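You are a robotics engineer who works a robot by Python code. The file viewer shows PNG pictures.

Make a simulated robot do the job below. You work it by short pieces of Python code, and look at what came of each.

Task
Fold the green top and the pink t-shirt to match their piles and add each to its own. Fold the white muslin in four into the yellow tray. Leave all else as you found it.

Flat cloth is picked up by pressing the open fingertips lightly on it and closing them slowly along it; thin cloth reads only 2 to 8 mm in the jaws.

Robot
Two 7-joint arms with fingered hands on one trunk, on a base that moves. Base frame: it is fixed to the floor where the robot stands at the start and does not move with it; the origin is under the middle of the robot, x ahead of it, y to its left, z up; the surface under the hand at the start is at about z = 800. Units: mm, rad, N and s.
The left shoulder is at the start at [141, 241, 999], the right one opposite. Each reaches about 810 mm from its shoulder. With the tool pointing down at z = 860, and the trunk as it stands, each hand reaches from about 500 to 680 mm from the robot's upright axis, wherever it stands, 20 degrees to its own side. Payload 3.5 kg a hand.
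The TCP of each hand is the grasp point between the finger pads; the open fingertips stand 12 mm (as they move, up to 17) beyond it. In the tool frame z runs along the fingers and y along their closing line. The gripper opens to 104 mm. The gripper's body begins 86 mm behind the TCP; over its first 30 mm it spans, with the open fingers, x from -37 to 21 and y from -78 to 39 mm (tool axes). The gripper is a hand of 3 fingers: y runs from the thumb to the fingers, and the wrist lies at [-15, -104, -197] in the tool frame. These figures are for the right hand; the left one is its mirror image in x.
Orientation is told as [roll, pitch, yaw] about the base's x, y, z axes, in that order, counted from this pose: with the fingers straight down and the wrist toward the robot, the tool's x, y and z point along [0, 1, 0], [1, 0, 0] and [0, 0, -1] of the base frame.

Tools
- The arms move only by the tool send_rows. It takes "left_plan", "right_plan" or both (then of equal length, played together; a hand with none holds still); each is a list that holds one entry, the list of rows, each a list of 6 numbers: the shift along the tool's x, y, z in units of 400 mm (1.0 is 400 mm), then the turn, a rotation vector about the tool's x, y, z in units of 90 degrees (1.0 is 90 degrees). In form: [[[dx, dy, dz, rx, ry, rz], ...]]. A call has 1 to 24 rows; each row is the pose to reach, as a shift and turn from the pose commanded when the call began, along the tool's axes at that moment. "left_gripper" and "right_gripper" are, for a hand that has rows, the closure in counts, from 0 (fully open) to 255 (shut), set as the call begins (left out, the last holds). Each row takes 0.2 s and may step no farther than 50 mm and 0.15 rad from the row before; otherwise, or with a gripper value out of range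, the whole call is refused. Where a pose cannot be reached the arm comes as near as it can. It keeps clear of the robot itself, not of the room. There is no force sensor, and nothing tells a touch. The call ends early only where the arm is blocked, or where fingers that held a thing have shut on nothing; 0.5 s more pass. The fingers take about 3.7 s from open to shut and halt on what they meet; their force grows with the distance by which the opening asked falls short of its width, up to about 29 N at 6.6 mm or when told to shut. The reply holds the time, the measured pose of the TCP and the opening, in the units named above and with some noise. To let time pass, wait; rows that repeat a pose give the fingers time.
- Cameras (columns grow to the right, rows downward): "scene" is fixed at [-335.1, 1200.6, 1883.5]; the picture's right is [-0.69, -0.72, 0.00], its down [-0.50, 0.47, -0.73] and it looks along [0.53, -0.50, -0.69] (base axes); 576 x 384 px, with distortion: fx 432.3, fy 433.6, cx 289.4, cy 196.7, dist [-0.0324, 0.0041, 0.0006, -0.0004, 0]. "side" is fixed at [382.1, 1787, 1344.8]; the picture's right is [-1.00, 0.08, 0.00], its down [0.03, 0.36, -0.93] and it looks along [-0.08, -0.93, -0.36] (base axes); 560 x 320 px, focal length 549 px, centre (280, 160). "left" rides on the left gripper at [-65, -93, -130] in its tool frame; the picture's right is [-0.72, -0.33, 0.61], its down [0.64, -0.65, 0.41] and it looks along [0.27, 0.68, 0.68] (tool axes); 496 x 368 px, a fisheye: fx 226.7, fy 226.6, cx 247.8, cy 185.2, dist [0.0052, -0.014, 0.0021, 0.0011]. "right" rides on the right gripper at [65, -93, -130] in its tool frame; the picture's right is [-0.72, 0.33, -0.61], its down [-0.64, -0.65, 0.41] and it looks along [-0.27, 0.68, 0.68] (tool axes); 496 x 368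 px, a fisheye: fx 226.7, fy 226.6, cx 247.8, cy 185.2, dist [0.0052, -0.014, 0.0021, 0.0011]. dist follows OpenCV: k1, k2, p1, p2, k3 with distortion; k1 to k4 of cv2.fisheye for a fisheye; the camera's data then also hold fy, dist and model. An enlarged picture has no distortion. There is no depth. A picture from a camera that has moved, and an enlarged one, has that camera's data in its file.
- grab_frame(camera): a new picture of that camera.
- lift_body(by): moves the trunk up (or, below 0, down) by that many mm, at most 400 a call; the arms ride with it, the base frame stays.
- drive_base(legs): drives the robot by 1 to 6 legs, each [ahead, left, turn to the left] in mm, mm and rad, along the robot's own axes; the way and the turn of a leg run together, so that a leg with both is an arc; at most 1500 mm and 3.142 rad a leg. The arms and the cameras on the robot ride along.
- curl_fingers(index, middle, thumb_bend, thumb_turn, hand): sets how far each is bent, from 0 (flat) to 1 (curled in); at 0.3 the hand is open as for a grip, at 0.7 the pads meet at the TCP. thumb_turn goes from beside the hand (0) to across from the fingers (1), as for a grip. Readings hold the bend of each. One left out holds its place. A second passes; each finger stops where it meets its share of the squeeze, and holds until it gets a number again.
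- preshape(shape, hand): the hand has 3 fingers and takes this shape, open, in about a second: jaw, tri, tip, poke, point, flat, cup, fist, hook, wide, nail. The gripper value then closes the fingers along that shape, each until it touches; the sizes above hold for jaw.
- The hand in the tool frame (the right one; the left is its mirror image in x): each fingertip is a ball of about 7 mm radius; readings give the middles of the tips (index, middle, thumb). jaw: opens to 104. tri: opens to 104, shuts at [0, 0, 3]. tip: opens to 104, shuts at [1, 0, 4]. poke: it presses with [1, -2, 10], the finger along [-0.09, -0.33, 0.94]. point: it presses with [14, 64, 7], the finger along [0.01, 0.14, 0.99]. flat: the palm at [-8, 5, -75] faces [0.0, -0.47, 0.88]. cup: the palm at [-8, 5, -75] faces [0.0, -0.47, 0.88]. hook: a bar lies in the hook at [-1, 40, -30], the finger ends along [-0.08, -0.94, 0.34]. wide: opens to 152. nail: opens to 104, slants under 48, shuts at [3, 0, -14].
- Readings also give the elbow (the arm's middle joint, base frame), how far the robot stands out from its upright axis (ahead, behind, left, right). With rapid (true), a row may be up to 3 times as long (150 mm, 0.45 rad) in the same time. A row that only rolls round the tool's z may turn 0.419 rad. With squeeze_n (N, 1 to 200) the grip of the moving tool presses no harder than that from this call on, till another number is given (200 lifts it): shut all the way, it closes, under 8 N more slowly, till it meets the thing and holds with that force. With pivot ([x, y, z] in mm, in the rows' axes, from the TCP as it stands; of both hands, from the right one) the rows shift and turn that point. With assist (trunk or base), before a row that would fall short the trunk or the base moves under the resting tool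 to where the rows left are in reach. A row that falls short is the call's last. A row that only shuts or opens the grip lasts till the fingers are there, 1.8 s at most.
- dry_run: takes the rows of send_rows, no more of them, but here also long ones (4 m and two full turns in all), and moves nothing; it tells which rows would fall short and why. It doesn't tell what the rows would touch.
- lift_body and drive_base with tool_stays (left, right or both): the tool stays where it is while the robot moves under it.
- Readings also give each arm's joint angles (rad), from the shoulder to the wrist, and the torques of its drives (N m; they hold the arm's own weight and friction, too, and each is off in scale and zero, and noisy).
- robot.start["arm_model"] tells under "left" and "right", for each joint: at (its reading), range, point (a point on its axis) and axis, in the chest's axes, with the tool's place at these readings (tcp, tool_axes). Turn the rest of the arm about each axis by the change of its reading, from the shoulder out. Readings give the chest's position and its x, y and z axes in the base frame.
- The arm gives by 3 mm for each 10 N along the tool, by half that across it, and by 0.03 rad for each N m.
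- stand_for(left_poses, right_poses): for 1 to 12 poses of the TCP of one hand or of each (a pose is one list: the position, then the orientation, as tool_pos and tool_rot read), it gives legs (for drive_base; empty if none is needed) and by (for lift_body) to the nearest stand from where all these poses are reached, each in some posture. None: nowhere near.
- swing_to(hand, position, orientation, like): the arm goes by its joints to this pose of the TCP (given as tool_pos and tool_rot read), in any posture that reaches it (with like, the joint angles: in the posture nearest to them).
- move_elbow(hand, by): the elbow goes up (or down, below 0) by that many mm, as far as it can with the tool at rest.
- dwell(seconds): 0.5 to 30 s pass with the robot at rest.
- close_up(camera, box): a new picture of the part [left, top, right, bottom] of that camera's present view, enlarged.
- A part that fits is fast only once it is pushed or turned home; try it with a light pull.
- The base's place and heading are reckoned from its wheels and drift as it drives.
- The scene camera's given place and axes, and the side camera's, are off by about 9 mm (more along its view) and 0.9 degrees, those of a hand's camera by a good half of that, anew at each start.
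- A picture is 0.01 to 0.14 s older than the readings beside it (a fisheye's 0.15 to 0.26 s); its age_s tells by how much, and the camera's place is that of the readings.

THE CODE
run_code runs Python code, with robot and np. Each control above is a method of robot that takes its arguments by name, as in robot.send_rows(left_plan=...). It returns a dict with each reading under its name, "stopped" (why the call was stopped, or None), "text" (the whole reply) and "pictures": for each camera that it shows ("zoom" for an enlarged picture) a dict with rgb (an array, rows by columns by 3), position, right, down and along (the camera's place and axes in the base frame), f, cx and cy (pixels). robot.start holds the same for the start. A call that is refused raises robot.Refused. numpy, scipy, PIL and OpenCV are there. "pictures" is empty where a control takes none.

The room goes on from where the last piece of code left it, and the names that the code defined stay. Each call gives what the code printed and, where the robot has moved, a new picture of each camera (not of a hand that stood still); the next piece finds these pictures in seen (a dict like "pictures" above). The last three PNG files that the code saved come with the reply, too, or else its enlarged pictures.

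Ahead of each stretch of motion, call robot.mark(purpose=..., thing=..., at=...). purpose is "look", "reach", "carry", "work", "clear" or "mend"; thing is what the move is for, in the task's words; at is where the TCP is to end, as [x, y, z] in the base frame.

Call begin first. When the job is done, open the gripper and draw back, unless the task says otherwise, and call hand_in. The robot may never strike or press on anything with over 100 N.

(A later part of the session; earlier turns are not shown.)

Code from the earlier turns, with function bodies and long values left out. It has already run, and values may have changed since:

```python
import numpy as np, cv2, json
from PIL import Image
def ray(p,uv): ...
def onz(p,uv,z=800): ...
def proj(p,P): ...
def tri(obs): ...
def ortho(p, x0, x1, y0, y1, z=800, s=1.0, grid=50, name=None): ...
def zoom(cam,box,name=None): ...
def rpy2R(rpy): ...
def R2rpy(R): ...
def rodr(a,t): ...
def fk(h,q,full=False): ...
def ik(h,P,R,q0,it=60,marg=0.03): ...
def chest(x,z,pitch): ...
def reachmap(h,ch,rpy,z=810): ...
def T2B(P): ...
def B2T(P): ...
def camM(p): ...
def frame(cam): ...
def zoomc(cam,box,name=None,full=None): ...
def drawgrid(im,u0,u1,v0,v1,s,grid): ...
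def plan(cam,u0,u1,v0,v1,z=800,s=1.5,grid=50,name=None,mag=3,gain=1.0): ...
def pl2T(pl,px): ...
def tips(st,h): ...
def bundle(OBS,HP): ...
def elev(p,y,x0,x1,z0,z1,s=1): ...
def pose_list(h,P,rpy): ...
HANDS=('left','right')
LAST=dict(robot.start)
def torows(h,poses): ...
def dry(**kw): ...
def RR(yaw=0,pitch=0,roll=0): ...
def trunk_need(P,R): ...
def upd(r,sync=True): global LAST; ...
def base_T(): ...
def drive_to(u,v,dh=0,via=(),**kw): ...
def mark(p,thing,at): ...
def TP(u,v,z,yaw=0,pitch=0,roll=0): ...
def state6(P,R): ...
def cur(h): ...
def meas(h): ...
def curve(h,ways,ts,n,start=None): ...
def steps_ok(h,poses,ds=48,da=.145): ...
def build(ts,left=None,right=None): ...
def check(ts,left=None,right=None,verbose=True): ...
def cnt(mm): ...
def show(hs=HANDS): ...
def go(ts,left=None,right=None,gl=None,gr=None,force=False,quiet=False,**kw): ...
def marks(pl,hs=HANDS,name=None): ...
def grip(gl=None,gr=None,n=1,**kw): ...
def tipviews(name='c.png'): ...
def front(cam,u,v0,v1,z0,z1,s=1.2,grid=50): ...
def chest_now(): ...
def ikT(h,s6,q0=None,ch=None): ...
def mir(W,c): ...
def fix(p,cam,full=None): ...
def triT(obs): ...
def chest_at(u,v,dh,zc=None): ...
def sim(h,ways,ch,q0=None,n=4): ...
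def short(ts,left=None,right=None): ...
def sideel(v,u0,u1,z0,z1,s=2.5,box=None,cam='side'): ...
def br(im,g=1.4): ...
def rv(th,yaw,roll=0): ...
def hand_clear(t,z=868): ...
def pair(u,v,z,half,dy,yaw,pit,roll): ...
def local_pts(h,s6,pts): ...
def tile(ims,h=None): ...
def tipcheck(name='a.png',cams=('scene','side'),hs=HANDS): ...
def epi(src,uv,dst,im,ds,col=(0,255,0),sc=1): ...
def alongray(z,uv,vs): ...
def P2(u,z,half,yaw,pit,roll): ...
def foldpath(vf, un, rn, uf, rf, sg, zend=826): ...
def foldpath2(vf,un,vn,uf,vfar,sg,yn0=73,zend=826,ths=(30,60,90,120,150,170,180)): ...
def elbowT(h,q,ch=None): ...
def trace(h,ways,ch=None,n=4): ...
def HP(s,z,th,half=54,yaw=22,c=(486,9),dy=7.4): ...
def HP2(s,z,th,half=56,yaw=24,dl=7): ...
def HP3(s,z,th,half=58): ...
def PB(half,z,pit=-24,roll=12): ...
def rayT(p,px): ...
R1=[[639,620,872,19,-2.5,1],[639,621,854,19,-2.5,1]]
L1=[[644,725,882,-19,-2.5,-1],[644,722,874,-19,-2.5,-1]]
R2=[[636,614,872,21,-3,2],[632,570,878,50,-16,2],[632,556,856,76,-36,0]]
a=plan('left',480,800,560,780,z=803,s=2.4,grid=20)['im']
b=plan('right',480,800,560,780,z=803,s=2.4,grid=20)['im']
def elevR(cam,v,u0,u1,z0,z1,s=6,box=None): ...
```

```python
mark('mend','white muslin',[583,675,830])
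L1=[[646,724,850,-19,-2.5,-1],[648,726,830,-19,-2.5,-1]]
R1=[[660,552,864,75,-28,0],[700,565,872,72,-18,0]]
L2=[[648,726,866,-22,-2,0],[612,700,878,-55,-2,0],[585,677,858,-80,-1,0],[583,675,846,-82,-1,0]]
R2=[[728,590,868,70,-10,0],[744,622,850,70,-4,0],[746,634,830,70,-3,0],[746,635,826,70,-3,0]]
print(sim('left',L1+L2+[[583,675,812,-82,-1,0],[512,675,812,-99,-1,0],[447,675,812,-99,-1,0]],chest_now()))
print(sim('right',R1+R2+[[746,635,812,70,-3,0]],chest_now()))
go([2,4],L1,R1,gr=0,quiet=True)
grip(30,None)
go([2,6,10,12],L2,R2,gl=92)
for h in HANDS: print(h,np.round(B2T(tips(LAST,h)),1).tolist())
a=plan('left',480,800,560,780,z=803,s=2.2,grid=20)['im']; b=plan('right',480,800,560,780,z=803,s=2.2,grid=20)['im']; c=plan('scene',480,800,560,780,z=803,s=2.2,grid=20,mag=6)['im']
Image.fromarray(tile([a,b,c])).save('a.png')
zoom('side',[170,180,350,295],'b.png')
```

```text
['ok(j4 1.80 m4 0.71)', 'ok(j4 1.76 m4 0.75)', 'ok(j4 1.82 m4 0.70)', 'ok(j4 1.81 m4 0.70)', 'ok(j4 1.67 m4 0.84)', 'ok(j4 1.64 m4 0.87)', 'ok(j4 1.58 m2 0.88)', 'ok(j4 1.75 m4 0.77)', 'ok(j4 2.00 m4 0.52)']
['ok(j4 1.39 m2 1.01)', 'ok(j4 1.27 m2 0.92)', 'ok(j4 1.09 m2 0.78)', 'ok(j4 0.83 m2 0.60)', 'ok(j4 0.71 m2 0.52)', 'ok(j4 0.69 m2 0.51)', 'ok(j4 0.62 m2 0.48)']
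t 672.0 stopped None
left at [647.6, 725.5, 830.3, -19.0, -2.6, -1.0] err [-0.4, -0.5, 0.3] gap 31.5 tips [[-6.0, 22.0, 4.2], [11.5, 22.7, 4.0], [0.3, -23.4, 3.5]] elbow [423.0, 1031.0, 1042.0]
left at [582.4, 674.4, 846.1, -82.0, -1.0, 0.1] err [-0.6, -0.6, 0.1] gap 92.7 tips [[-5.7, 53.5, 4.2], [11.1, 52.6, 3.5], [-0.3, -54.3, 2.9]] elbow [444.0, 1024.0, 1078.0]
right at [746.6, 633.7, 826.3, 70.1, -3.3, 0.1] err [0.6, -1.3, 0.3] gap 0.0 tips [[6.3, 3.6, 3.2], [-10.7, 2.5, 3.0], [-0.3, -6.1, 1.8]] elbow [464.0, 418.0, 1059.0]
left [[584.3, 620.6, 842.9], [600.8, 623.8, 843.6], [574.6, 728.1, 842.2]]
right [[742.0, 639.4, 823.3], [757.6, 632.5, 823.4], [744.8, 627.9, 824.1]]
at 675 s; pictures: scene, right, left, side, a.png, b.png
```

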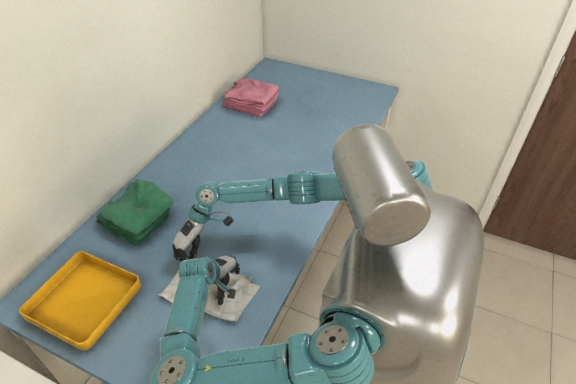

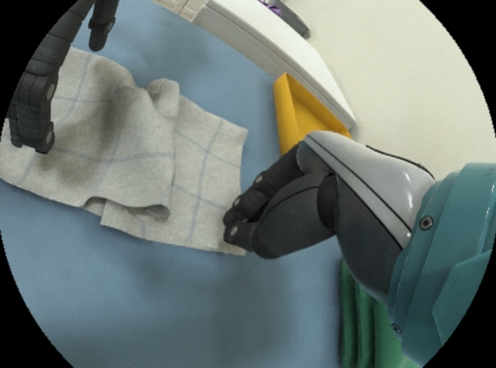

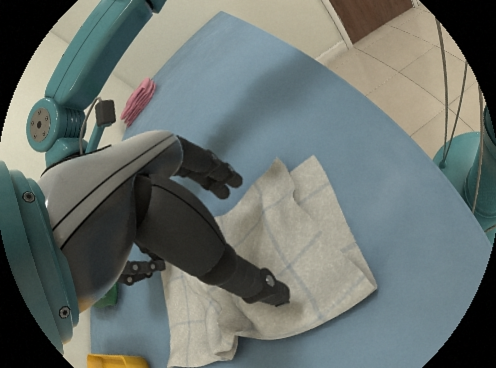

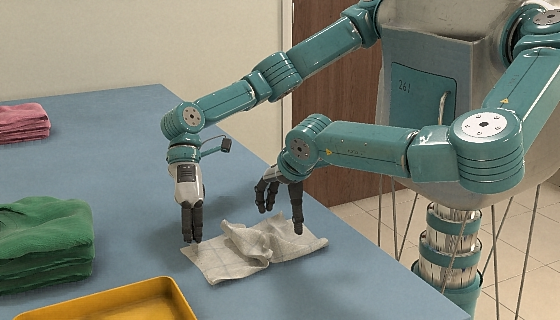

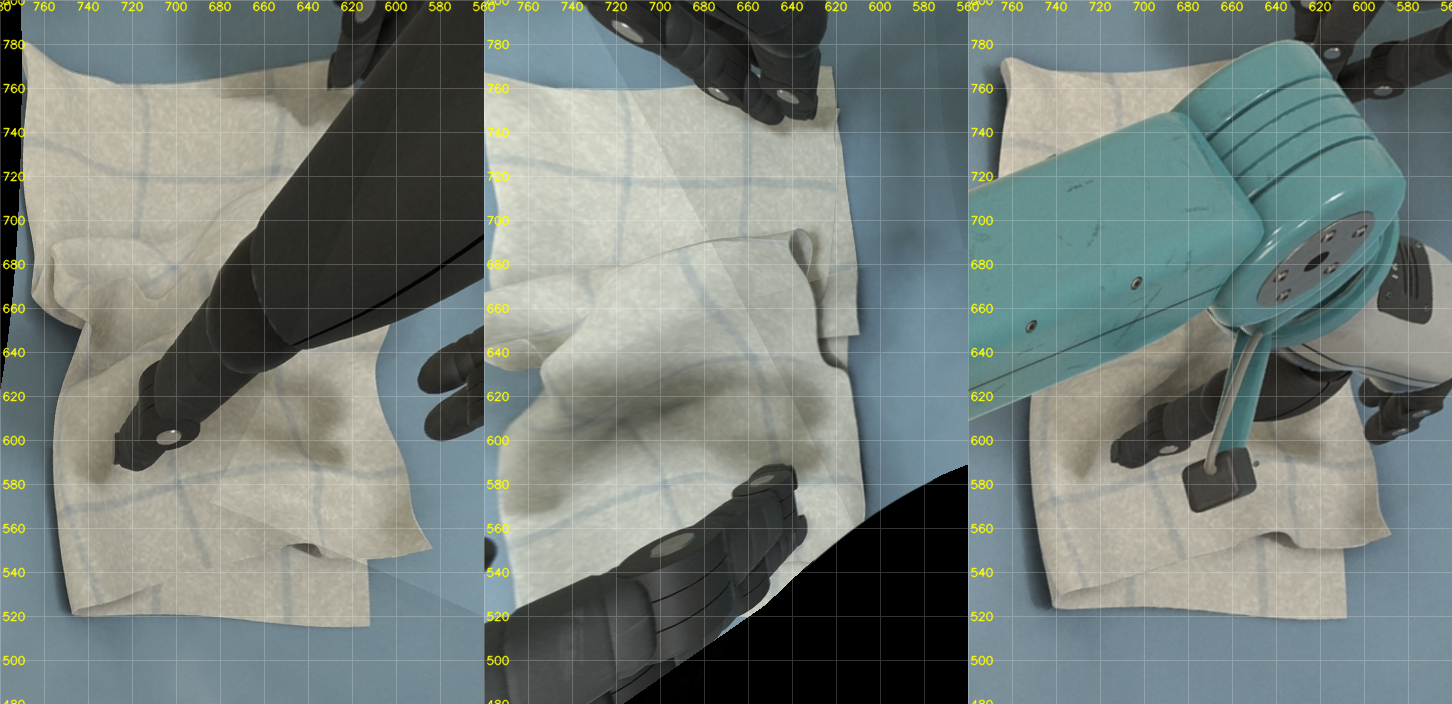

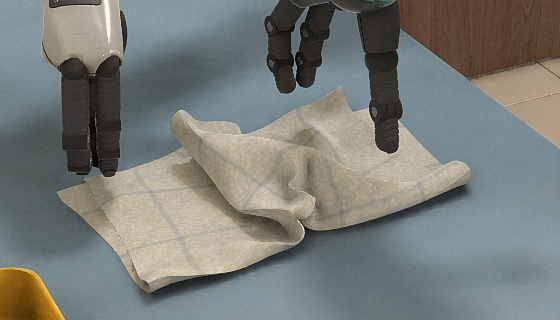

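```python
mark('mend','white muslin',[506,678,812])
go([2,4],[[578,678,826,-82,-0.6,0],[577,678,812.0,-82,-0.6,0]],[[743,637,817,70,-3,0],[742,637,811.3,70,-3,0]])
go([10],[[506,679,812.0,-98,-0.6,0]],None)
a=plan('left',430,800,560,780,z=803,s=2.2,grid=20)['im']; b=plan('right',430,800,560,780,z=803,s=2.2,grid=20)['im']; c=plan('scene',430,800,560,780,z=803,s=2.2,grid=20,mag=6)['im']
Image.fromarray(tile([a,b,c])).save('a.png')
zoom('side',[170,180,370,300],'b.png')
```

```text
left at [576.6, 677.3, 812.4, -82.0, -0.6, 0.0] err [-0.4, -0.7, 0.4] gap 92.7 tips [[-5.7, 53.5, 4.2], [11.1, 52.6, 3.5], [-0.3, -54.3, 2.9]] elbow [438.0, 1022.0, 1062.0]
right at [743.0, 635.9, 812.2, 70.1, -3.3, -0.0] err [1.0, -1.1, 0.9] gap 0.0 tips [[7.3, 1.2, 4.6], [-11.5, -1.1, 3.2], [-2.2, -0.9, 0.5]] elbow [461.0, 421.0, 1053.0]
left at [505.6, 678.9, 812.6, -98.0, -0.5, 0.1] err [-0.4, -0.1, 0.6] gap 92.7 tips [[-5.8, 54.0, 4.0], [11.1, 52.6, 3.5], [-0.3, -54.3, 2.9]] elbow [431.0, 1037.0, 1061.0]
at 679 s; pictures: scene, right, left, side, a.png, b.png
```

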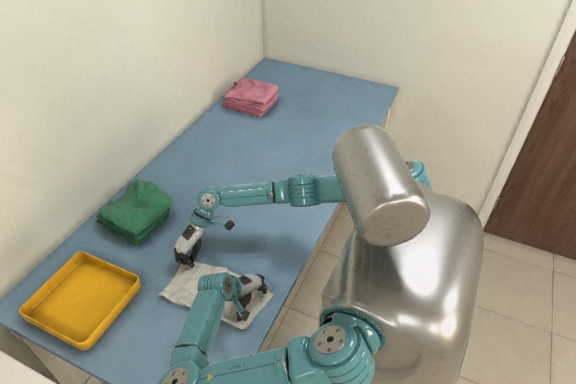

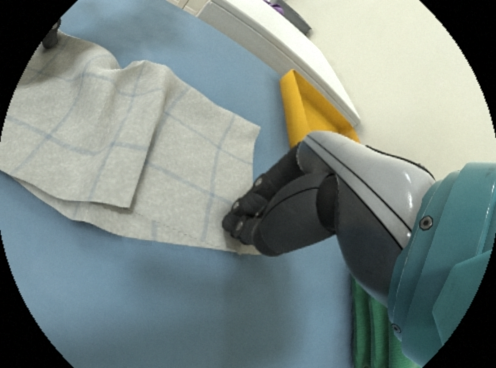

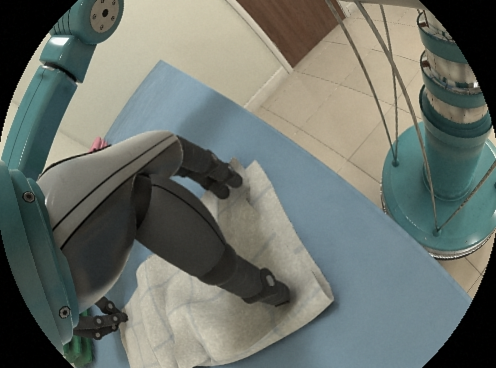

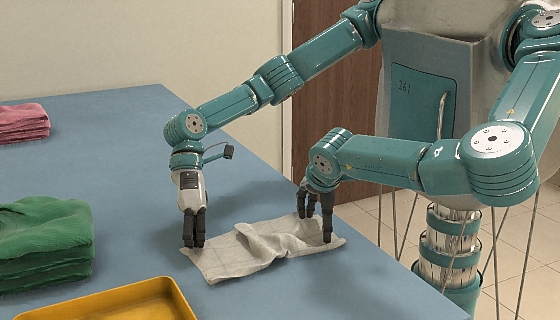

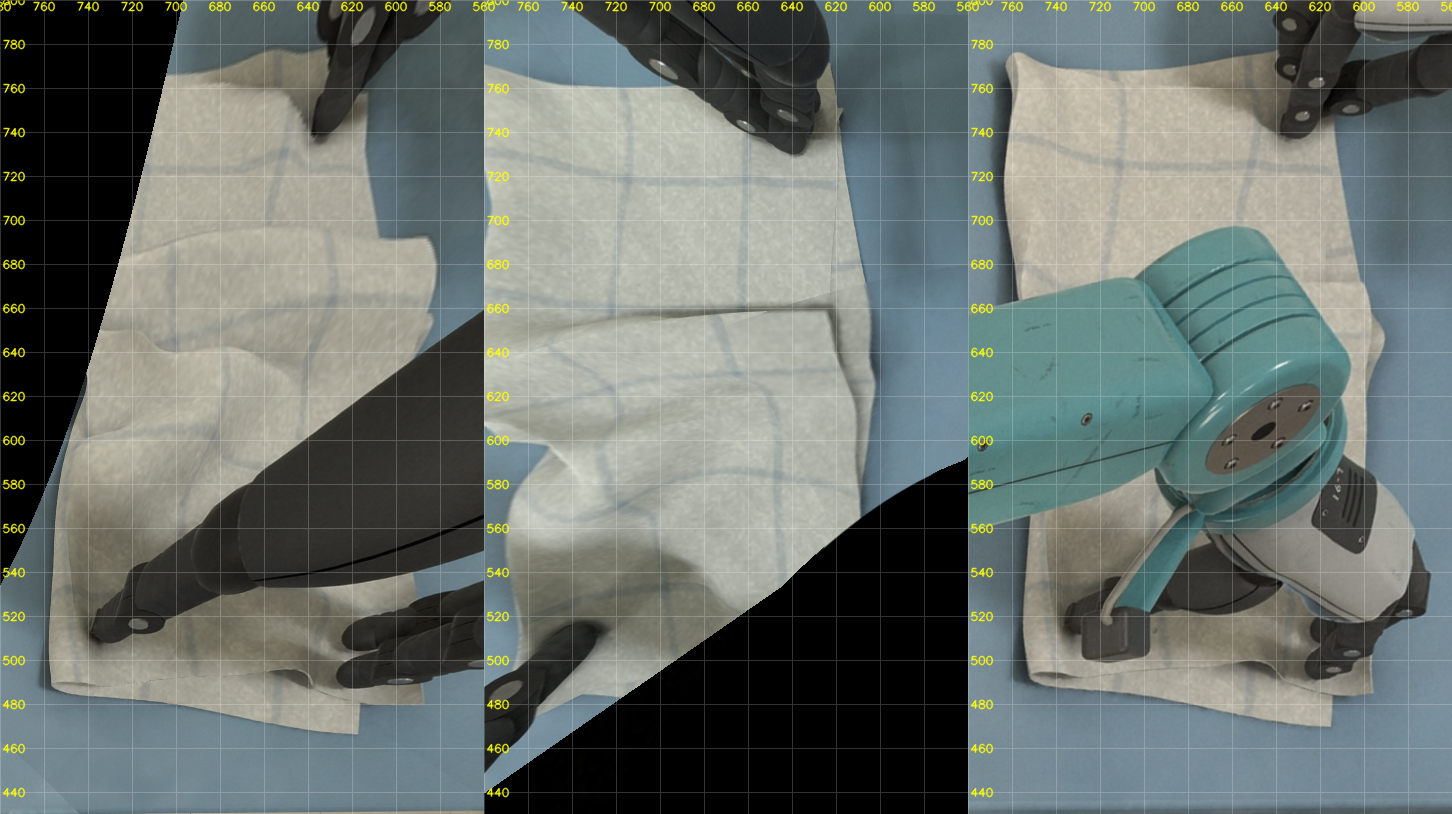

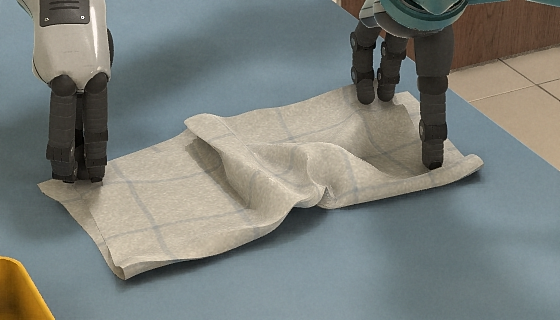

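```python
a=plan('left',380,520,560,780,z=801,s=4,grid=20,gain=1.2)['im']
Image.fromarray(a).save('a.png')
zoom('side',[330,200,470,320],'b.png')
zoom('left',[290,100,496,300],'c.png')
ch=chest_now()
for ub in (118,60,0):
    ch=chest_at(ub,666,0)
    for yaw,pit in((20,-55),(30,-50),(40,-50)):
        W=[pair(372,682,830,52,0,yaw,pit,0),pair(410,682,802,52,0,yaw,pit,0)]
        print(ub,yaw,pit,sim('left',[cur('left')]+[w[0] for w in W],ch,n=8)[1:],sim('right',[cur('right')]+[w[1] for w in W],ch,n=8)[1:])
```

```text
118 20 -55 ['ok(j4 2.11 m1 0.23)', 'ok(j4 1.99 m2 0.28)'] ['ok(j4 2.07 m1 0.25)', 'ok(j4 1.95 m2 0.28)']
118 30 -50 ['ok(j4 2.22 m4 0.30)', 'ok(j4 2.09 m4 0.42)'] ['ok(j4 2.19 m4 0.32)', 'ok(j4 2.07 m4 0.45)']
118 40 -50 ['ok(j4 2.23 m4 0.29)', 'ok(j4 2.09 m4 0.42)'] ['ok(j4 2.21 m4 0.30)', 'ok(j4 2.08 m4 0.44)']
60 20 -55 ['ok(j4 2.10 m2 0.39)', 'ok(j4 1.96 m2 0.38)'] ['NO(j4 0.03 m4 0.00)', 'NO(j4 0.03 m4 0.00)']
60 30 -50 ['ok(j4 2.19 m4 0.32)', 'ok(j4 2.04 m4 0.47)'] ['NO(j4 0.03 m4 0.00)', 'NO(j4 0.03 m4 0.00)']
60 40 -50 ['ok(j4 2.19 m4 0.33)', 'ok(j4 2.02 m4 0.49)'] ['NO(j4 0.03 m4 0.00)', 'NO(j4 0.03 m4 0.00)']
0 20 -55 ['ok(j4 2.05 m2 0.45)', 'ok(j4 1.88 m2 0.44)'] ['NO(j4 0.03 m4 0.00)', 'NO(j4 0.03 m4 0.00)']
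0 30 -50 ['ok(j4 2.13 m4 0.39)', 'ok(j4 1.95 m4 0.56)'] ['NO(j4 0.03 m4 0.00)', 'NO(j4 0.03 m4 0.00)']
0 40 -50 ['ok(j4 2.10 m4 0.41)', 'ok(j4 1.92 m4 0.60)'] ['NO(j4 0.03 m4 0.00)', 'NO(j4 0.03 m4 0.00)']
at 679 s; pictures: a.png, b.png, c.png
```

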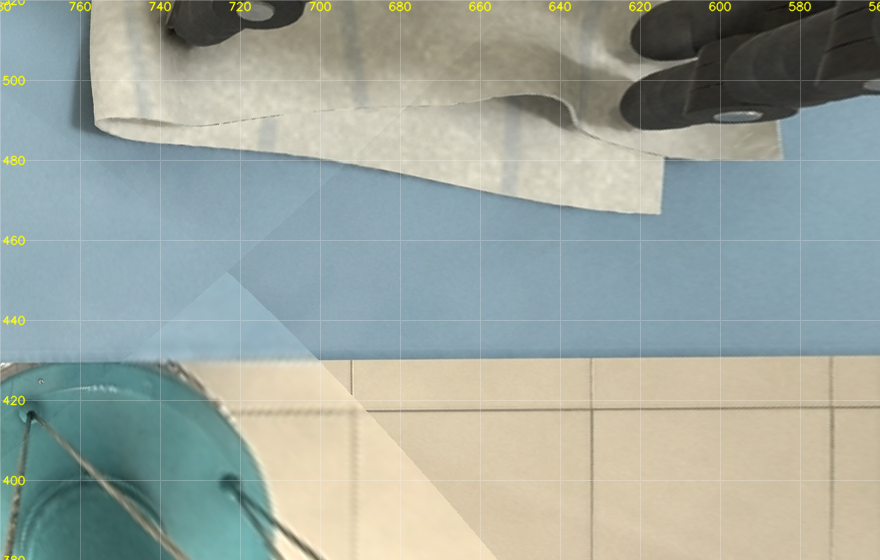

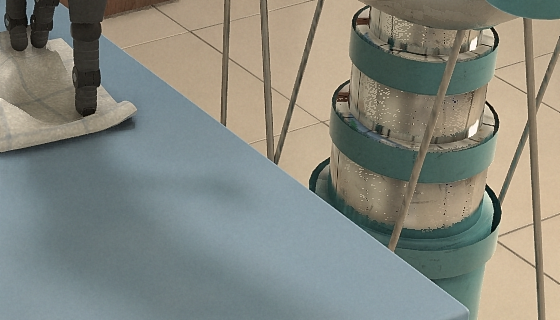

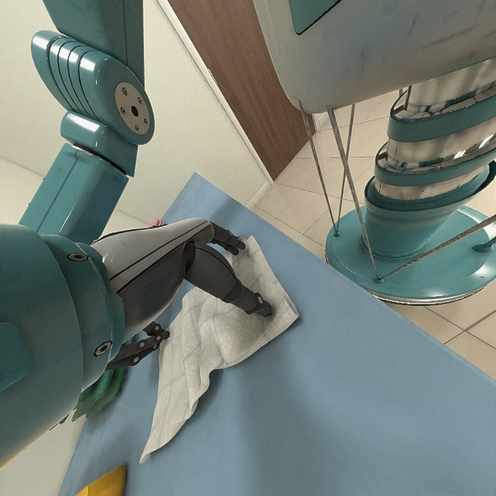

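```python
mark('mend','white muslin',[446,679,812])
go([2,4,6],[[510,679,828,-97,-0.6,0],[548,679,830,-91,-0.6,0],[553,679,811.6,-90,-0.8,0]],None,quiet=True)
go([4],[[531,679,811.6,-90,-0.8,0]],None)
a=plan('left',420,800,560,780,z=803,s=2.2,grid=20)['im']; b=plan('right',420,800,560,780,z=803,s=2.2,grid=20)['im']; c=plan('scene',420,800,560,780,z=803,s=2.2,grid=20,mag=6)['im']
Image.fromarray(tile([a,b,c])).save('a.png')
zoom('side',[170,180,370,300],'b.png')
```

```text
left at [530.7, 678.3, 812.0, -90.0, -0.9, 0.1] err [-0.3, -0.7, 0.4] gap 91.5 tips [[-5.8, 54.0, 4.0], [11.1, 52.6, 3.5], [-0.1, -53.6, 2.9]] elbow [432.0, 1036.0, 1061.0]
at 682 s; pictures: scene, left, side, a.png, b.png
```

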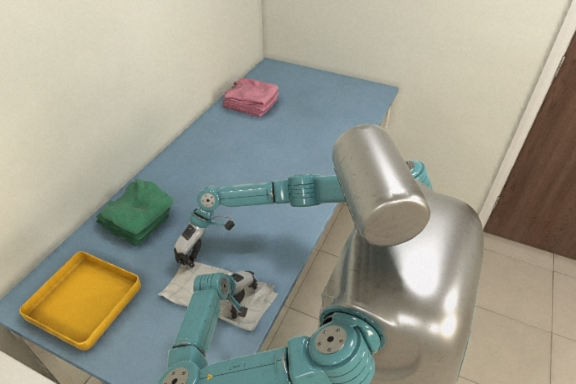

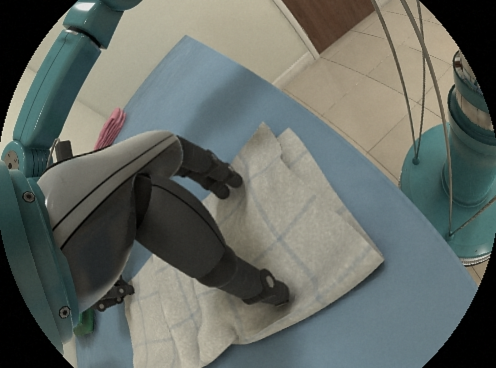

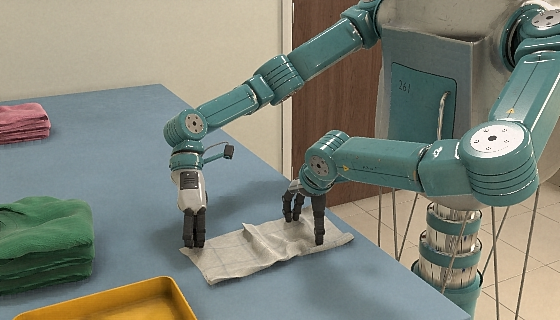

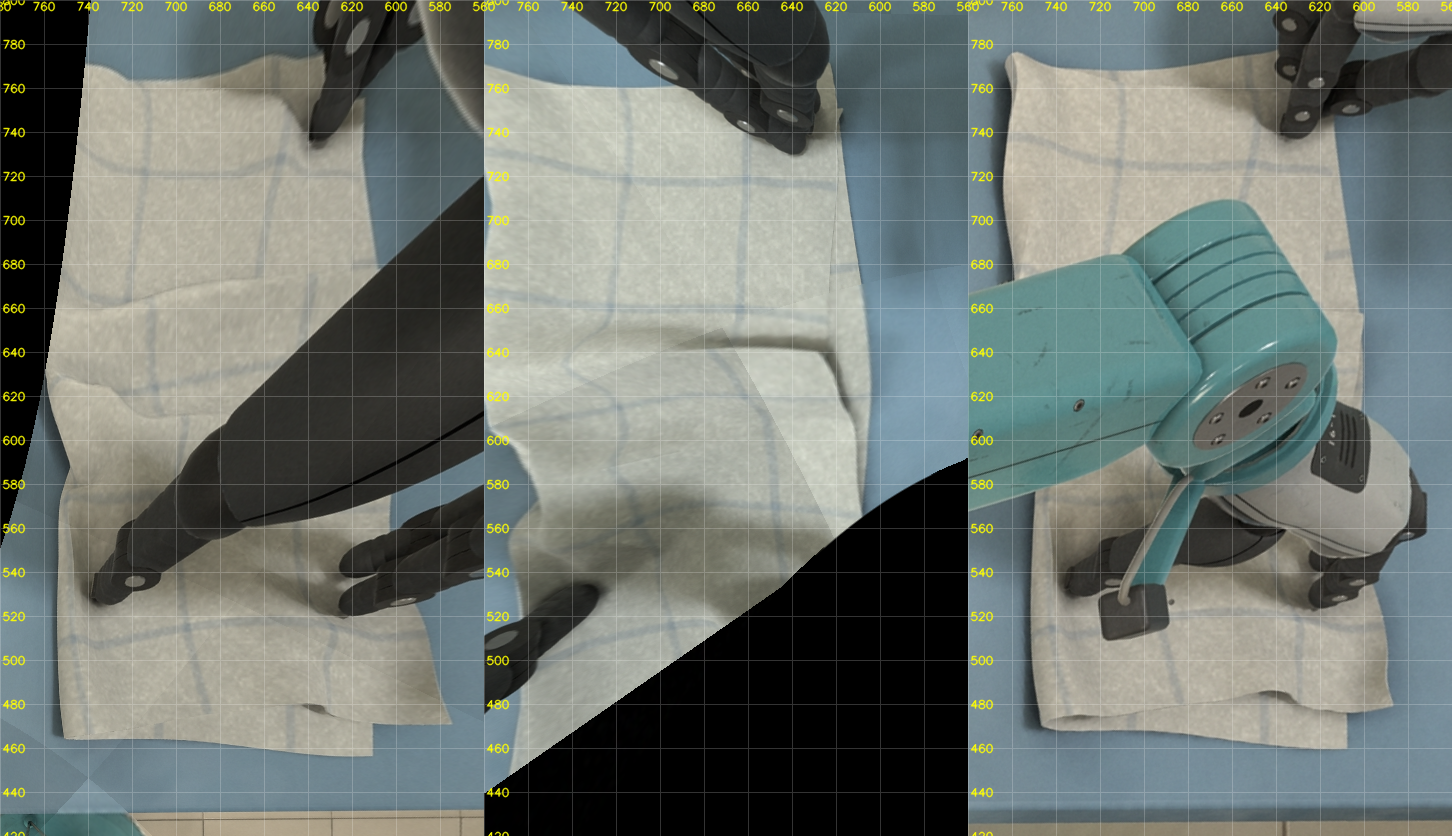

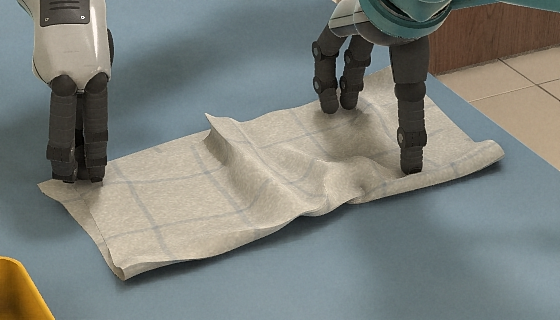

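```python
go([1,6],[[529,681,811.2,-90,-0.3,0],[514,697,811.2,-90,-0.3,0]],None)
a=plan('left',420,800,560,790,z=803,s=2.2,grid=20)['im']; b=plan('right',420,800,560,790,z=803,s=2.2,grid=20)['im']; c=plan('scene',420,800,560,790,z=803,s=2.2,grid=20,mag=6)['im']
Image.fromarray(tile([a,b,c])).save('a.png')
zoom('side',[170,180,370,300],'b.png')
```

```text
left at [513.2, 696.4, 812.1, -90.0, -0.6, 0.0] err [-0.8, -0.6, 0.9] gap 91.3 tips [[-5.8, 54.0, 4.0], [11.1, 52.6, 3.5], [-0.1, -53.6, 2.9]] elbow [421.0, 1055.0, 1063.0]
at 684 s; pictures: scene, left, side, a.png, b.png
```

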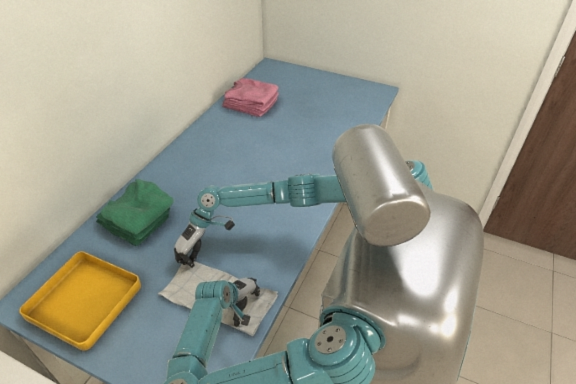

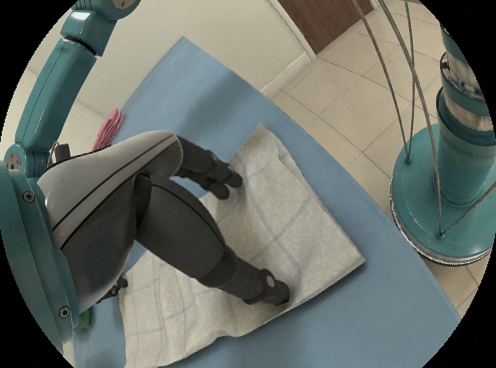

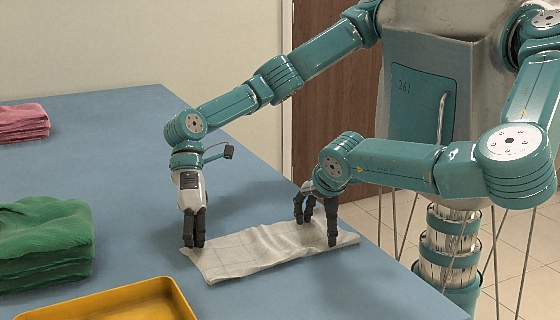

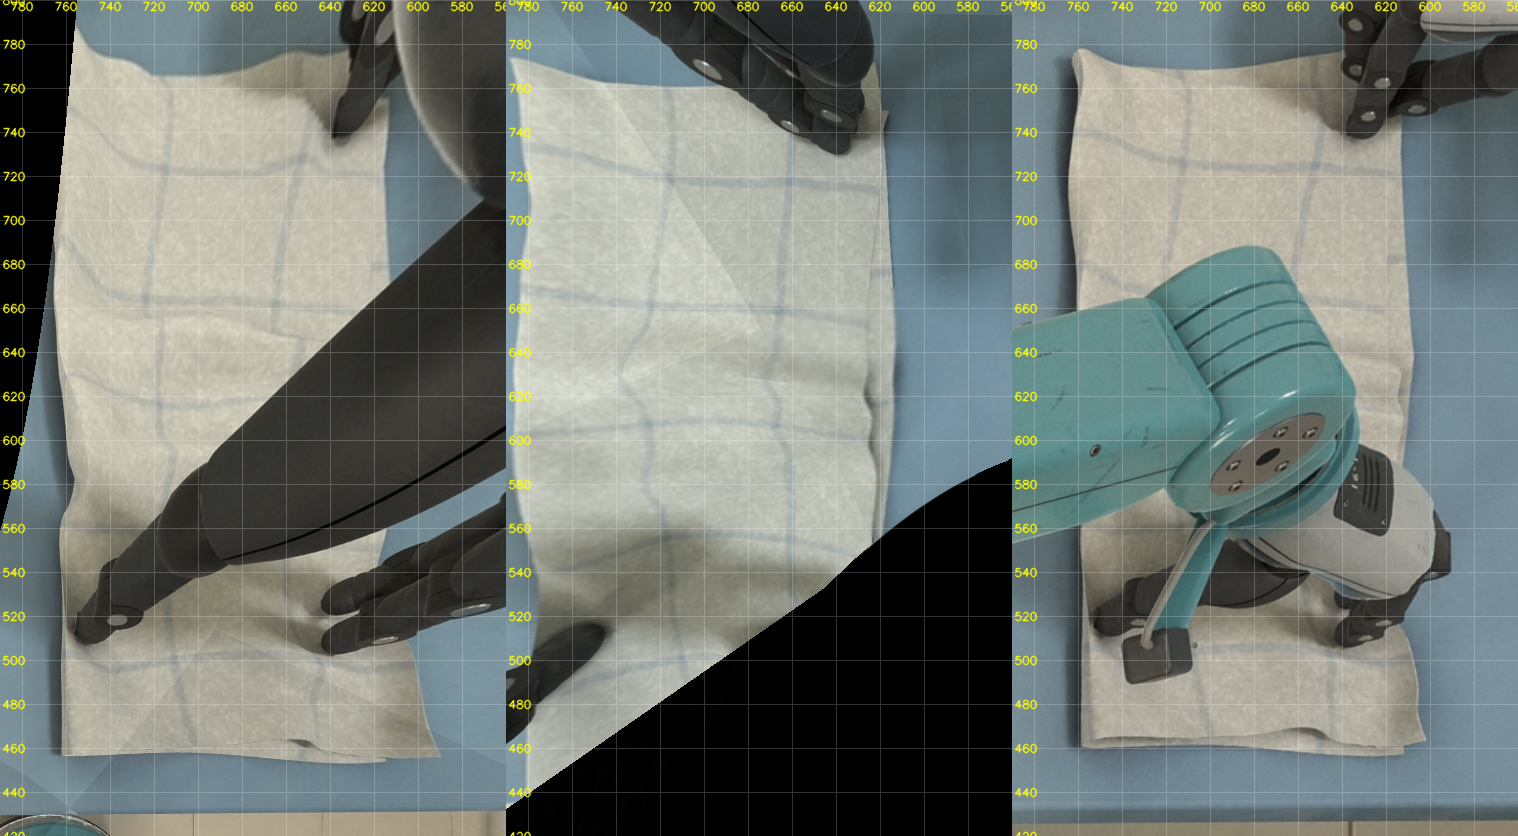

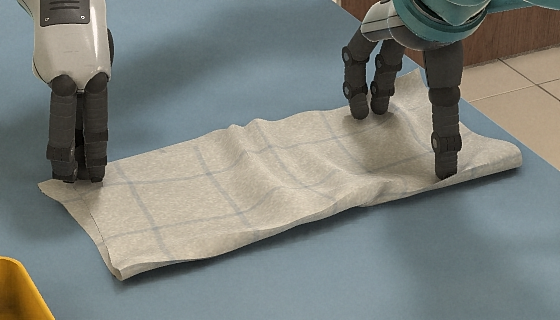

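```python
mark('work','white muslin',[457,697,812])
go([2,4,10],[[514,697,811.2,-90,-0.3,0],[505,697,811.2,-90,-0.3,0],[457,697,811.2,-90,-0.3,0]],[[742,636,832,70,-3,0],[715,622,862,64,-8,0],[560,590,890,40,-25,0]],gr=40)
a=plan('left',380,780,560,790,z=803,s=2.2,grid=20)['im']; c=plan('scene',380,780,560,790,z=803,s=2.2,grid=20,mag=6)['im']
Image.fromarray(tile([a,c])).save('a.png')
zoom('side',[190,180,400,300],'b.png')
```

```text
left at [456.7, 696.8, 812.0, -90.0, -0.6, 0.0] err [-0.3, -0.2, 0.8] gap 91.3 tips [[-5.8, 54.0, 4.0], [11.1, 52.6, 3.5], [-0.1, -53.6, 2.9]] elbow [405.0, 1071.0, 1054.0]
right at [559.9, 588.7, 890.4, 40.0, -25.2, 0.1] err [-0.1, -1.3, 0.4] gap 39.8 tips [[5.9, 27.2, 4.4], [-11.3, 27.1, 4.2], [0.0, -27.8, 2.7]] elbow [284.0, 232.0, 971.0]
at 686 s; pictures: scene, right, left, side, a.png, b.png
```

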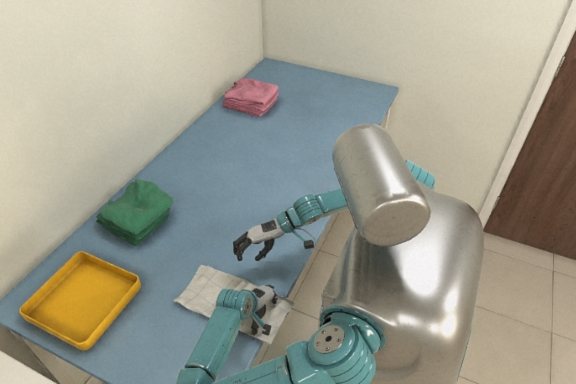

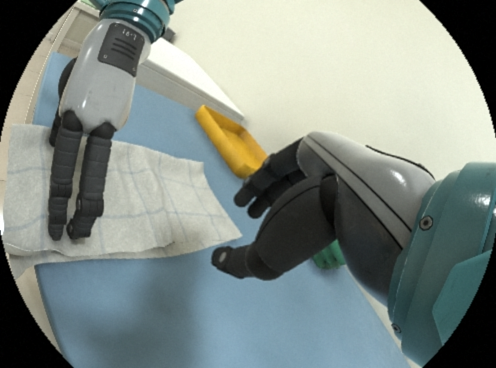

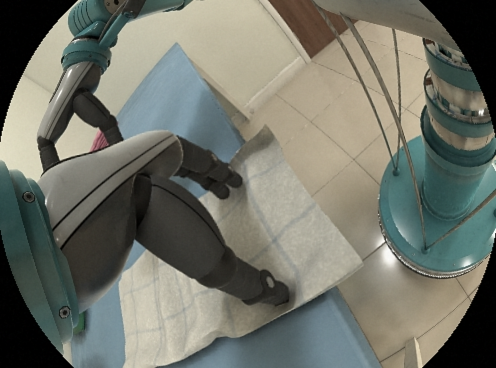

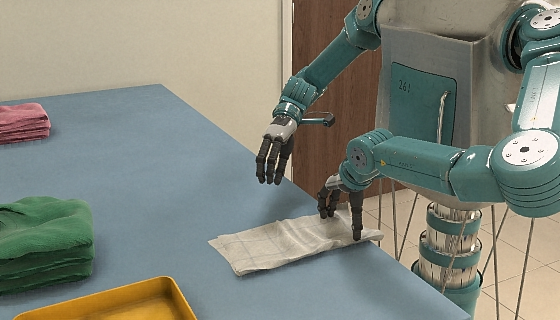

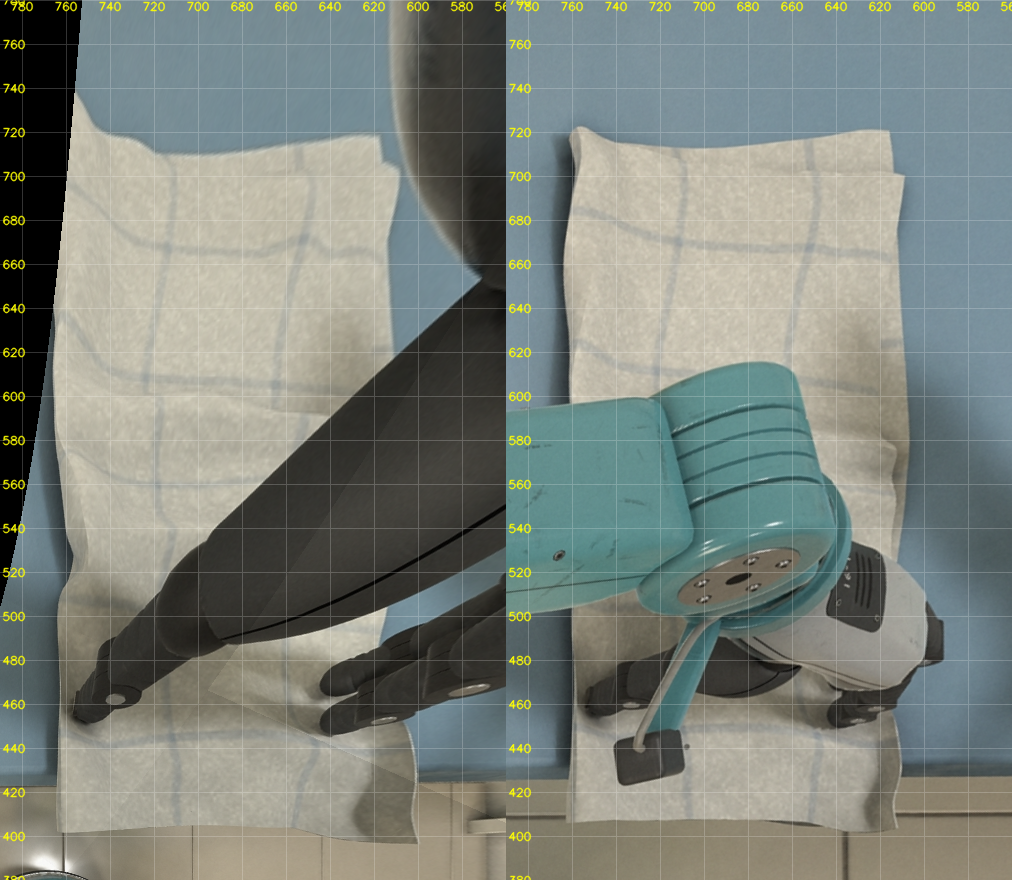

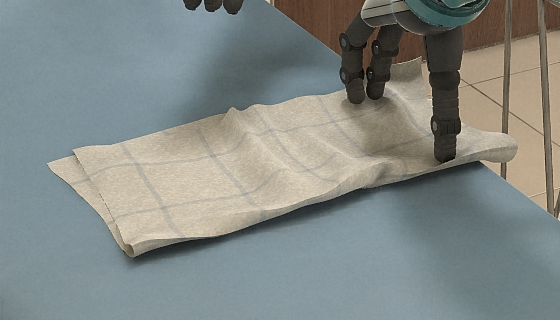

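```python
print('start',B2T([0,0,0]))
qL=LAST['left_joint angles']; qR=LAST['right_joint angles']
for ub in (0,-50,-100):
    ch=chest_at(ub,687,0); d=ub-118.6
    l0=[457+d,718,870,-75,-10,0]; r0=[560+d,611,890,40,-25,0]
    W=[pair(375,687,830,55,0,18,-52,0),pair(412,687,803,55,0,18,-55,0),pair(480,687,900,55,0,18,-45,0),pair(590,687,1040,55,0,18,-35,0),pair(620,687,1130,55,0,18,-35,0)]
    print(ub); trace('left',[l0]+[w[0] for w in W],ch,n=8); trace('right',[r0]+[w[1] for w in W],ch,n=8)
ch=chest_at(262,875,0)
W=[pair(850,875,1135,55,0,18,-35,0),pair(900,875,1090,55,0,18,-35,0),pair(1025,875,950,55,0,18,-30,0),pair(960,875,890,55,0,18,-25,0),pair(880,875,826,55,0,18,-10,0)]
print(sim('left',[w[0] for w in W],ch)); print(sim('right',[w[1] for w in W],ch))
```

```text
start [0. 0. 0.]
0
ok [ 1.1   0.82 -1.46  2.29  0.89 -0.78  0.2 ] elbow [ 259. 1128. 1057.] wrist [ 318.  854. 1046.]
ok [-0.38  0.23 -0.56  2.07 -1.82 -0.29  1.73] elbow [-56. 982. 915.] wrist [171. 824. 869.]
ok [-0.18  0.31 -0.66  1.86 -1.94 -0.44  2.  ] elbow [1.000e+00 1.002e+03 9.000e+02] wrist [206. 825. 831.]
ok [-0.19 -0.4  -0.16  2.17 -2.77  0.59  2.35] elbow [  7. 805. 915.] wrist [282. 822. 966.]
NO [ 0.52 -0.4   0.09  2.03 -2.86  1.21  2.59] elbow [201. 812. 937.] wrist [ 414.  871. 1108.]
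NO [ 0.82 -0.4   0.17  1.92 -2.86  1.37  2.65] elbow [269. 814. 985.] wrist [ 448.  883. 1189.]
ok [ 0.47  0.76 -0.81  2.28  0.34 -0.84  0.49] elbow [166. 254. 971.] wrist [ 315.  485. 1025.]
ok [-0.53 -0.1  -0.3   2.07 -0.99  0.15  0.72] elbow [-94. 485. 934.] wrist [171. 550. 869.]
ok [-0.4  -0.2  -0.18  1.86 -0.95  0.32  0.66] elbow [-57. 512. 918.] wrist [206. 549. 831.]
ok [ 0.11  0.32 -0.65  2.17 -0.53 -0.68  0.72] elbow [ 84. 368. 893.] wrist [282. 552. 966.]
ok [ 0.79  0.25 -0.6   2.03  0.1  -1.24  0.49] elbow [270. 389. 963.] wrist [ 406.  556. 1142.]
ok [ 1.06  0.18 -0.54  1.91  0.24 -1.38  0.44] elbow [ 324.  408. 1023.] wrist [ 435.  556. 1232.]
-50
ok [ 1.1   0.82 -1.46  2.29  0.89 -0.78  0.2 ] elbow [ 209. 1128. 1057.] wrist [ 268.  854. 1046.]
ok [-0.33 -0.02 -0.34  1.99 -1.36  0.02  1.18] elbow [-93. 911. 905.] wrist [171. 824. 869.]
ok [-0.25 -0.28 -0.09  1.77 -1.24  0.35  0.92] elbow [-63. 842. 907.] wrist [206. 825. 831.]
ok [ 0.35  0.4  -0.76  2.03 -0.51 -0.72  0.92] elbow [  99. 1027.  910.] wrist [282. 822. 966.]
ok [ 0.99  0.34 -0.75  1.82  0.19 -1.09  0.64] elbow [ 252. 1010. 1007.] wrist [ 406.  818. 1142.]
ok [ 1.23  0.28 -0.71  1.68  0.35 -1.19  0.55] elbow [ 292.  992. 1066.] wrist [ 435.  818. 1232.]
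ok [ 0.47  0.76 -0.81  2.28  0.34 -0.84  0.49] elbow [116. 254. 971.] wrist [ 265.  485. 1025.]
ok [-0.33 -0.01 -0.35  1.99 -0.87  0.01  0.7 ] elbow [-92. 461. 904.] wrist [171. 550. 869.]
ok [-0.23 -0.14 -0.21  1.77 -0.87  0.22  0.65] elbow [-60. 495. 897.] wrist [206. 549. 831.]
ok [ 0.25  0.29 -0.63  2.03 -0.43 -0.65  0.7 ] elbow [ 76. 375. 896.] wrist [282. 552. 966.]
ok [ 0.91  0.25 -0.63  1.82  0.16 -1.11  0.5 ] elbow [243. 389. 987.] wrist [ 406.  556. 1142.]
ok [ 1.16  0.19 -0.58  1.68  0.29 -1.22  0.43] elbow [ 288.  406. 1048.] wrist [ 435.  556. 1232.]
-100
ok [ 1.1   0.82 -1.46  2.29  0.89 -0.78  0.2 ] elbow [ 159. 1128. 1057.] wrist [ 218.  854. 1046.]
ok [-0.13  0.06 -0.4   1.89 -1.04 -0.1   0.98] elbow [-86. 934. 887.] wrist [171. 824. 869.]
ok [-0.07 -0.18 -0.16  1.65 -1.09  0.23  0.87] elbow [-64. 869. 890.] wrist [206. 825. 831.]
ok [ 0.48  0.36 -0.75  1.85 -0.44 -0.65  0.91] elbow [  85. 1016.  919.] wrist [282. 822. 966.]
ok [ 1.11  0.31 -0.81  1.57  0.25 -0.95  0.63] elbow [ 223. 1001. 1034.] wrist [ 406.  818. 1142.]
ok [ 1.34  0.25 -0.78  1.41  0.42 -1.01  0.53] elbow [ 255.  983. 1096.] wrist [ 435.  818. 1232.]
ok [ 0.47  0.76 -0.81  2.28  0.34 -0.84  0.49] elbow [ 66. 254. 971.] wrist [ 215.  485. 1025.]
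ok [-0.15  0.02 -0.37  1.89 -0.75 -0.07  0.67] elbow [-90. 450. 888.] wrist [171. 550. 869.]
ok [-0.06 -0.11 -0.23  1.64 -0.78  0.16  0.63] elbow [-61. 486. 886.] wrist [206. 549. 831.]
ok [ 0.39  0.26 -0.62  1.85 -0.35 -0.6   0.69] elbow [ 66. 384. 904.] wrist [282. 552. 966.]
ok [ 1.03  0.23 -0.67  1.57  0.22 -0.97  0.49] elbow [ 216.  395. 1014.] wrist [ 406.  556. 1142.]
ok [ 1.27  0.17 -0.63  1.41  0.35 -1.05  0.41] elbow [ 252.  411. 1078.] wrist [ 435.  556. 1232.]
['ok(j4 2.04 m4 0.48)', 'ok(j4 1.84 m4 0.68)', 'ok(j4 0.96 m2 0.62)', 'ok(j4 1.26 m2 0.73)', 'ok(j4 1.42 m2 0.78)']
['ok(j4 2.04 m4 0.48)', 'ok(j4 1.84 m4 0.67)', 'ok(j4 0.96 m2 0.52)', 'ok(j4 1.26 m2 0.61)', 'ok(j4 1.42 m2 0.65)']
at 686 s; pictures: none, as the robot has not moved
```

```python
a=plan('scene',-700,450,200,1200,z=0,s=0.5,grid=100,mag=1)['im']; b=plan('left',-700,450,200,1200,z=0,s=0.5,grid=100,mag=1)['im']; c=plan('side',-700,450,200,1200,z=0,s=0.5,grid=100,mag=1)['im']
Image.fromarray(tile([a,b,c])).save('a.png')
ub=-90; ch=chest_at(ub,687,0); d=ub-118.6
l0=[449+d,718,870,-75,-10,0]; r0=[560+d,611,890,40,-25,0]
W=[pair(380,687,830,55,0,20,-42,0),pair(416,687,803,55,0,20,-44,0),pair(480,687,900,55,0,19,-38,0),pair(590,687,1040,55,0,18,-35,0),pair(560,687,1130,55,0,18,-35,0)]
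trace('left',[l0]+[w[0] for w in W],ch,n=8); trace('right',[r0]+[w[1] for w in W],ch,n=8)
```

```text
ok [ 1.09  0.82 -1.46  2.32  0.86 -0.79  0.22] elbow [ 166. 1129. 1055.] wrist [ 220.  854. 1046.]
ok [ 0.14  0.43 -0.78  2.01 -0.73 -0.6   1.05] elbow [-1.000e+00  1.034e+03  9.020e+02] wrist [188. 828. 907.]
ok [ 0.17  0.34 -0.71  1.8  -0.86 -0.42  1.16] elbow [  10. 1010.  895.] wrist [222. 829. 873.]
ok [ 0.59  0.44 -0.85  1.92 -0.24 -0.82  0.88] elbow [ 120. 1037.  939.] wrist [292. 823. 991.]
ok [ 1.1   0.34 -0.83  1.63  0.24 -0.97  0.67] elbow [ 231. 1008. 1034.] wrist [ 406.  818. 1142.]
ok [ 1.25  0.35 -0.78  1.77  0.37 -1.22  0.65] elbow [ 250. 1011. 1073.] wrist [ 376.  818. 1232.]
ok [ 0.47  0.76 -0.81  2.28  0.34 -0.84  0.49] elbow [ 76. 254. 971.] wrist [ 225.  485. 1025.]
ok [ 0.    0.27 -0.59  2.01 -0.56 -0.46  0.71] elbow [-37. 381. 890.] wrist [188. 546. 907.]
ok [ 0.06  0.19 -0.52  1.8  -0.62 -0.29  0.75] elbow [-19. 403. 885.] wrist [222. 545. 872.]
ok [ 0.46  0.32 -0.67  1.92 -0.18 -0.78  0.63] elbow [ 94. 369. 915.] wrist [292. 551. 991.]
ok [ 1.    0.23 -0.65  1.63  0.2  -1.01  0.48] elbow [ 221.  395. 1007.] wrist [ 406.  556. 1142.]
ok [ 1.14  0.22 -0.6   1.77  0.29 -1.27  0.48] elbow [ 244.  396. 1044.] wrist [ 375.  556. 1232.]
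at 686 s; pictures: a.png
```

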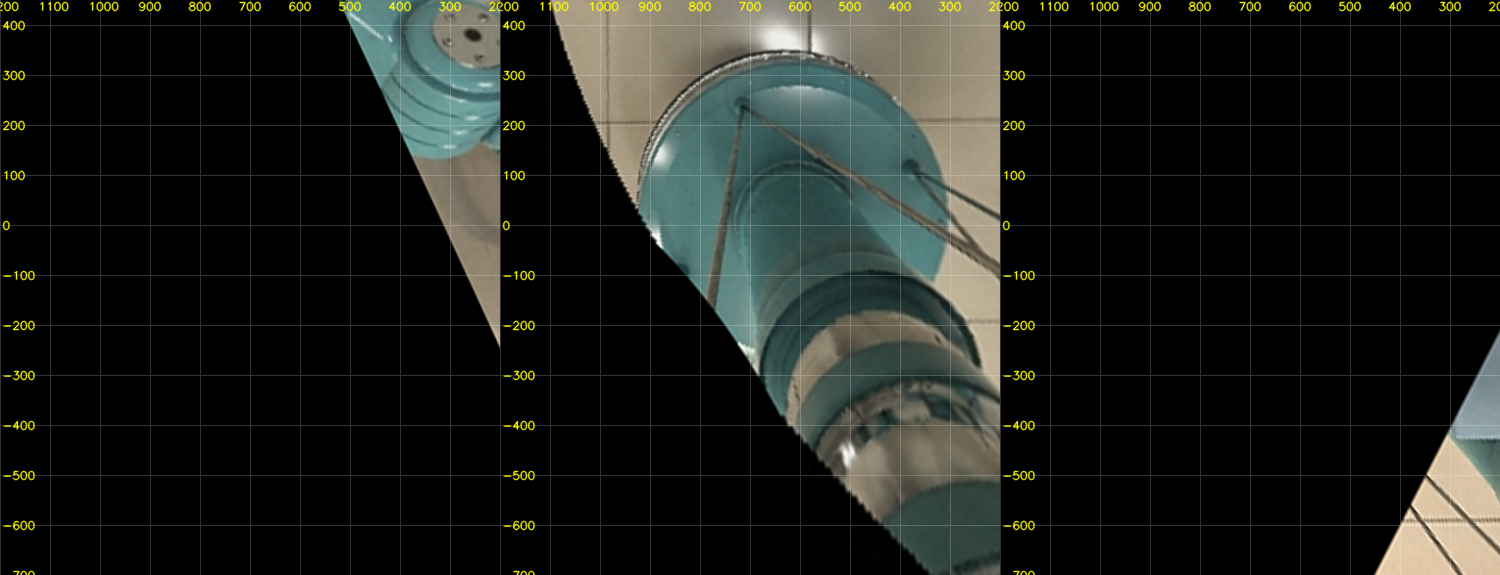

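```python
go([2],[[449,697,811.2,-90,-0.3,0]],None,quiet=True)
mark('reach','white muslin',[416,687,803])
L=[[452,698,845,-88,-3,0],[500,715,885,-60,-18,0],[558,724,872,-22,-40,0]]
R=[[560,592,888,38,-27,0],[559,602,880,30,-33,0],[558,611,872,22,-40,0]]
go([2,6,11],L,R,gl=42,gr=42,quiet=True)
drive_to(-60,687,0)
show()
zoom('side',[230,170,440,290],'b.png')
a=plan('left',360,600,560,800,z=803,s=2.5,grid=20)['im']; b=plan('right',360,600,560,800,z=803,s=2.5,grid=20)['im']
Image.fromarray(tile([a,b])).save('a.png')
```

```text
base [-5.900e+01  6.908e+02 -4.000e-01] stopped None
left at [382.6, 740.7, 872.3, -22.6, -40.1, 0.0] err [0.0, 0.0, 0.0] gap 41.9 tips [[-5.7, 28.0, 3.6], [11.1, 28.2, 3.6], [-0.6, -29.0, 3.0]] elbow [58.0, 1075.0, 924.0]
right at [382.0, 627.1, 872.0, 21.6, -40.0, -0.1] err [0.0, 0.0, 0.0] gap 42.3 tips [[6.1, 28.4, 4.3], [-11.0, 28.3, 3.9], [0.8, -28.8, 2.9]] elbow [0.0, 344.0, 899.0]
at 693 s; pictures: scene, right, left, side, b.png, a.png
```

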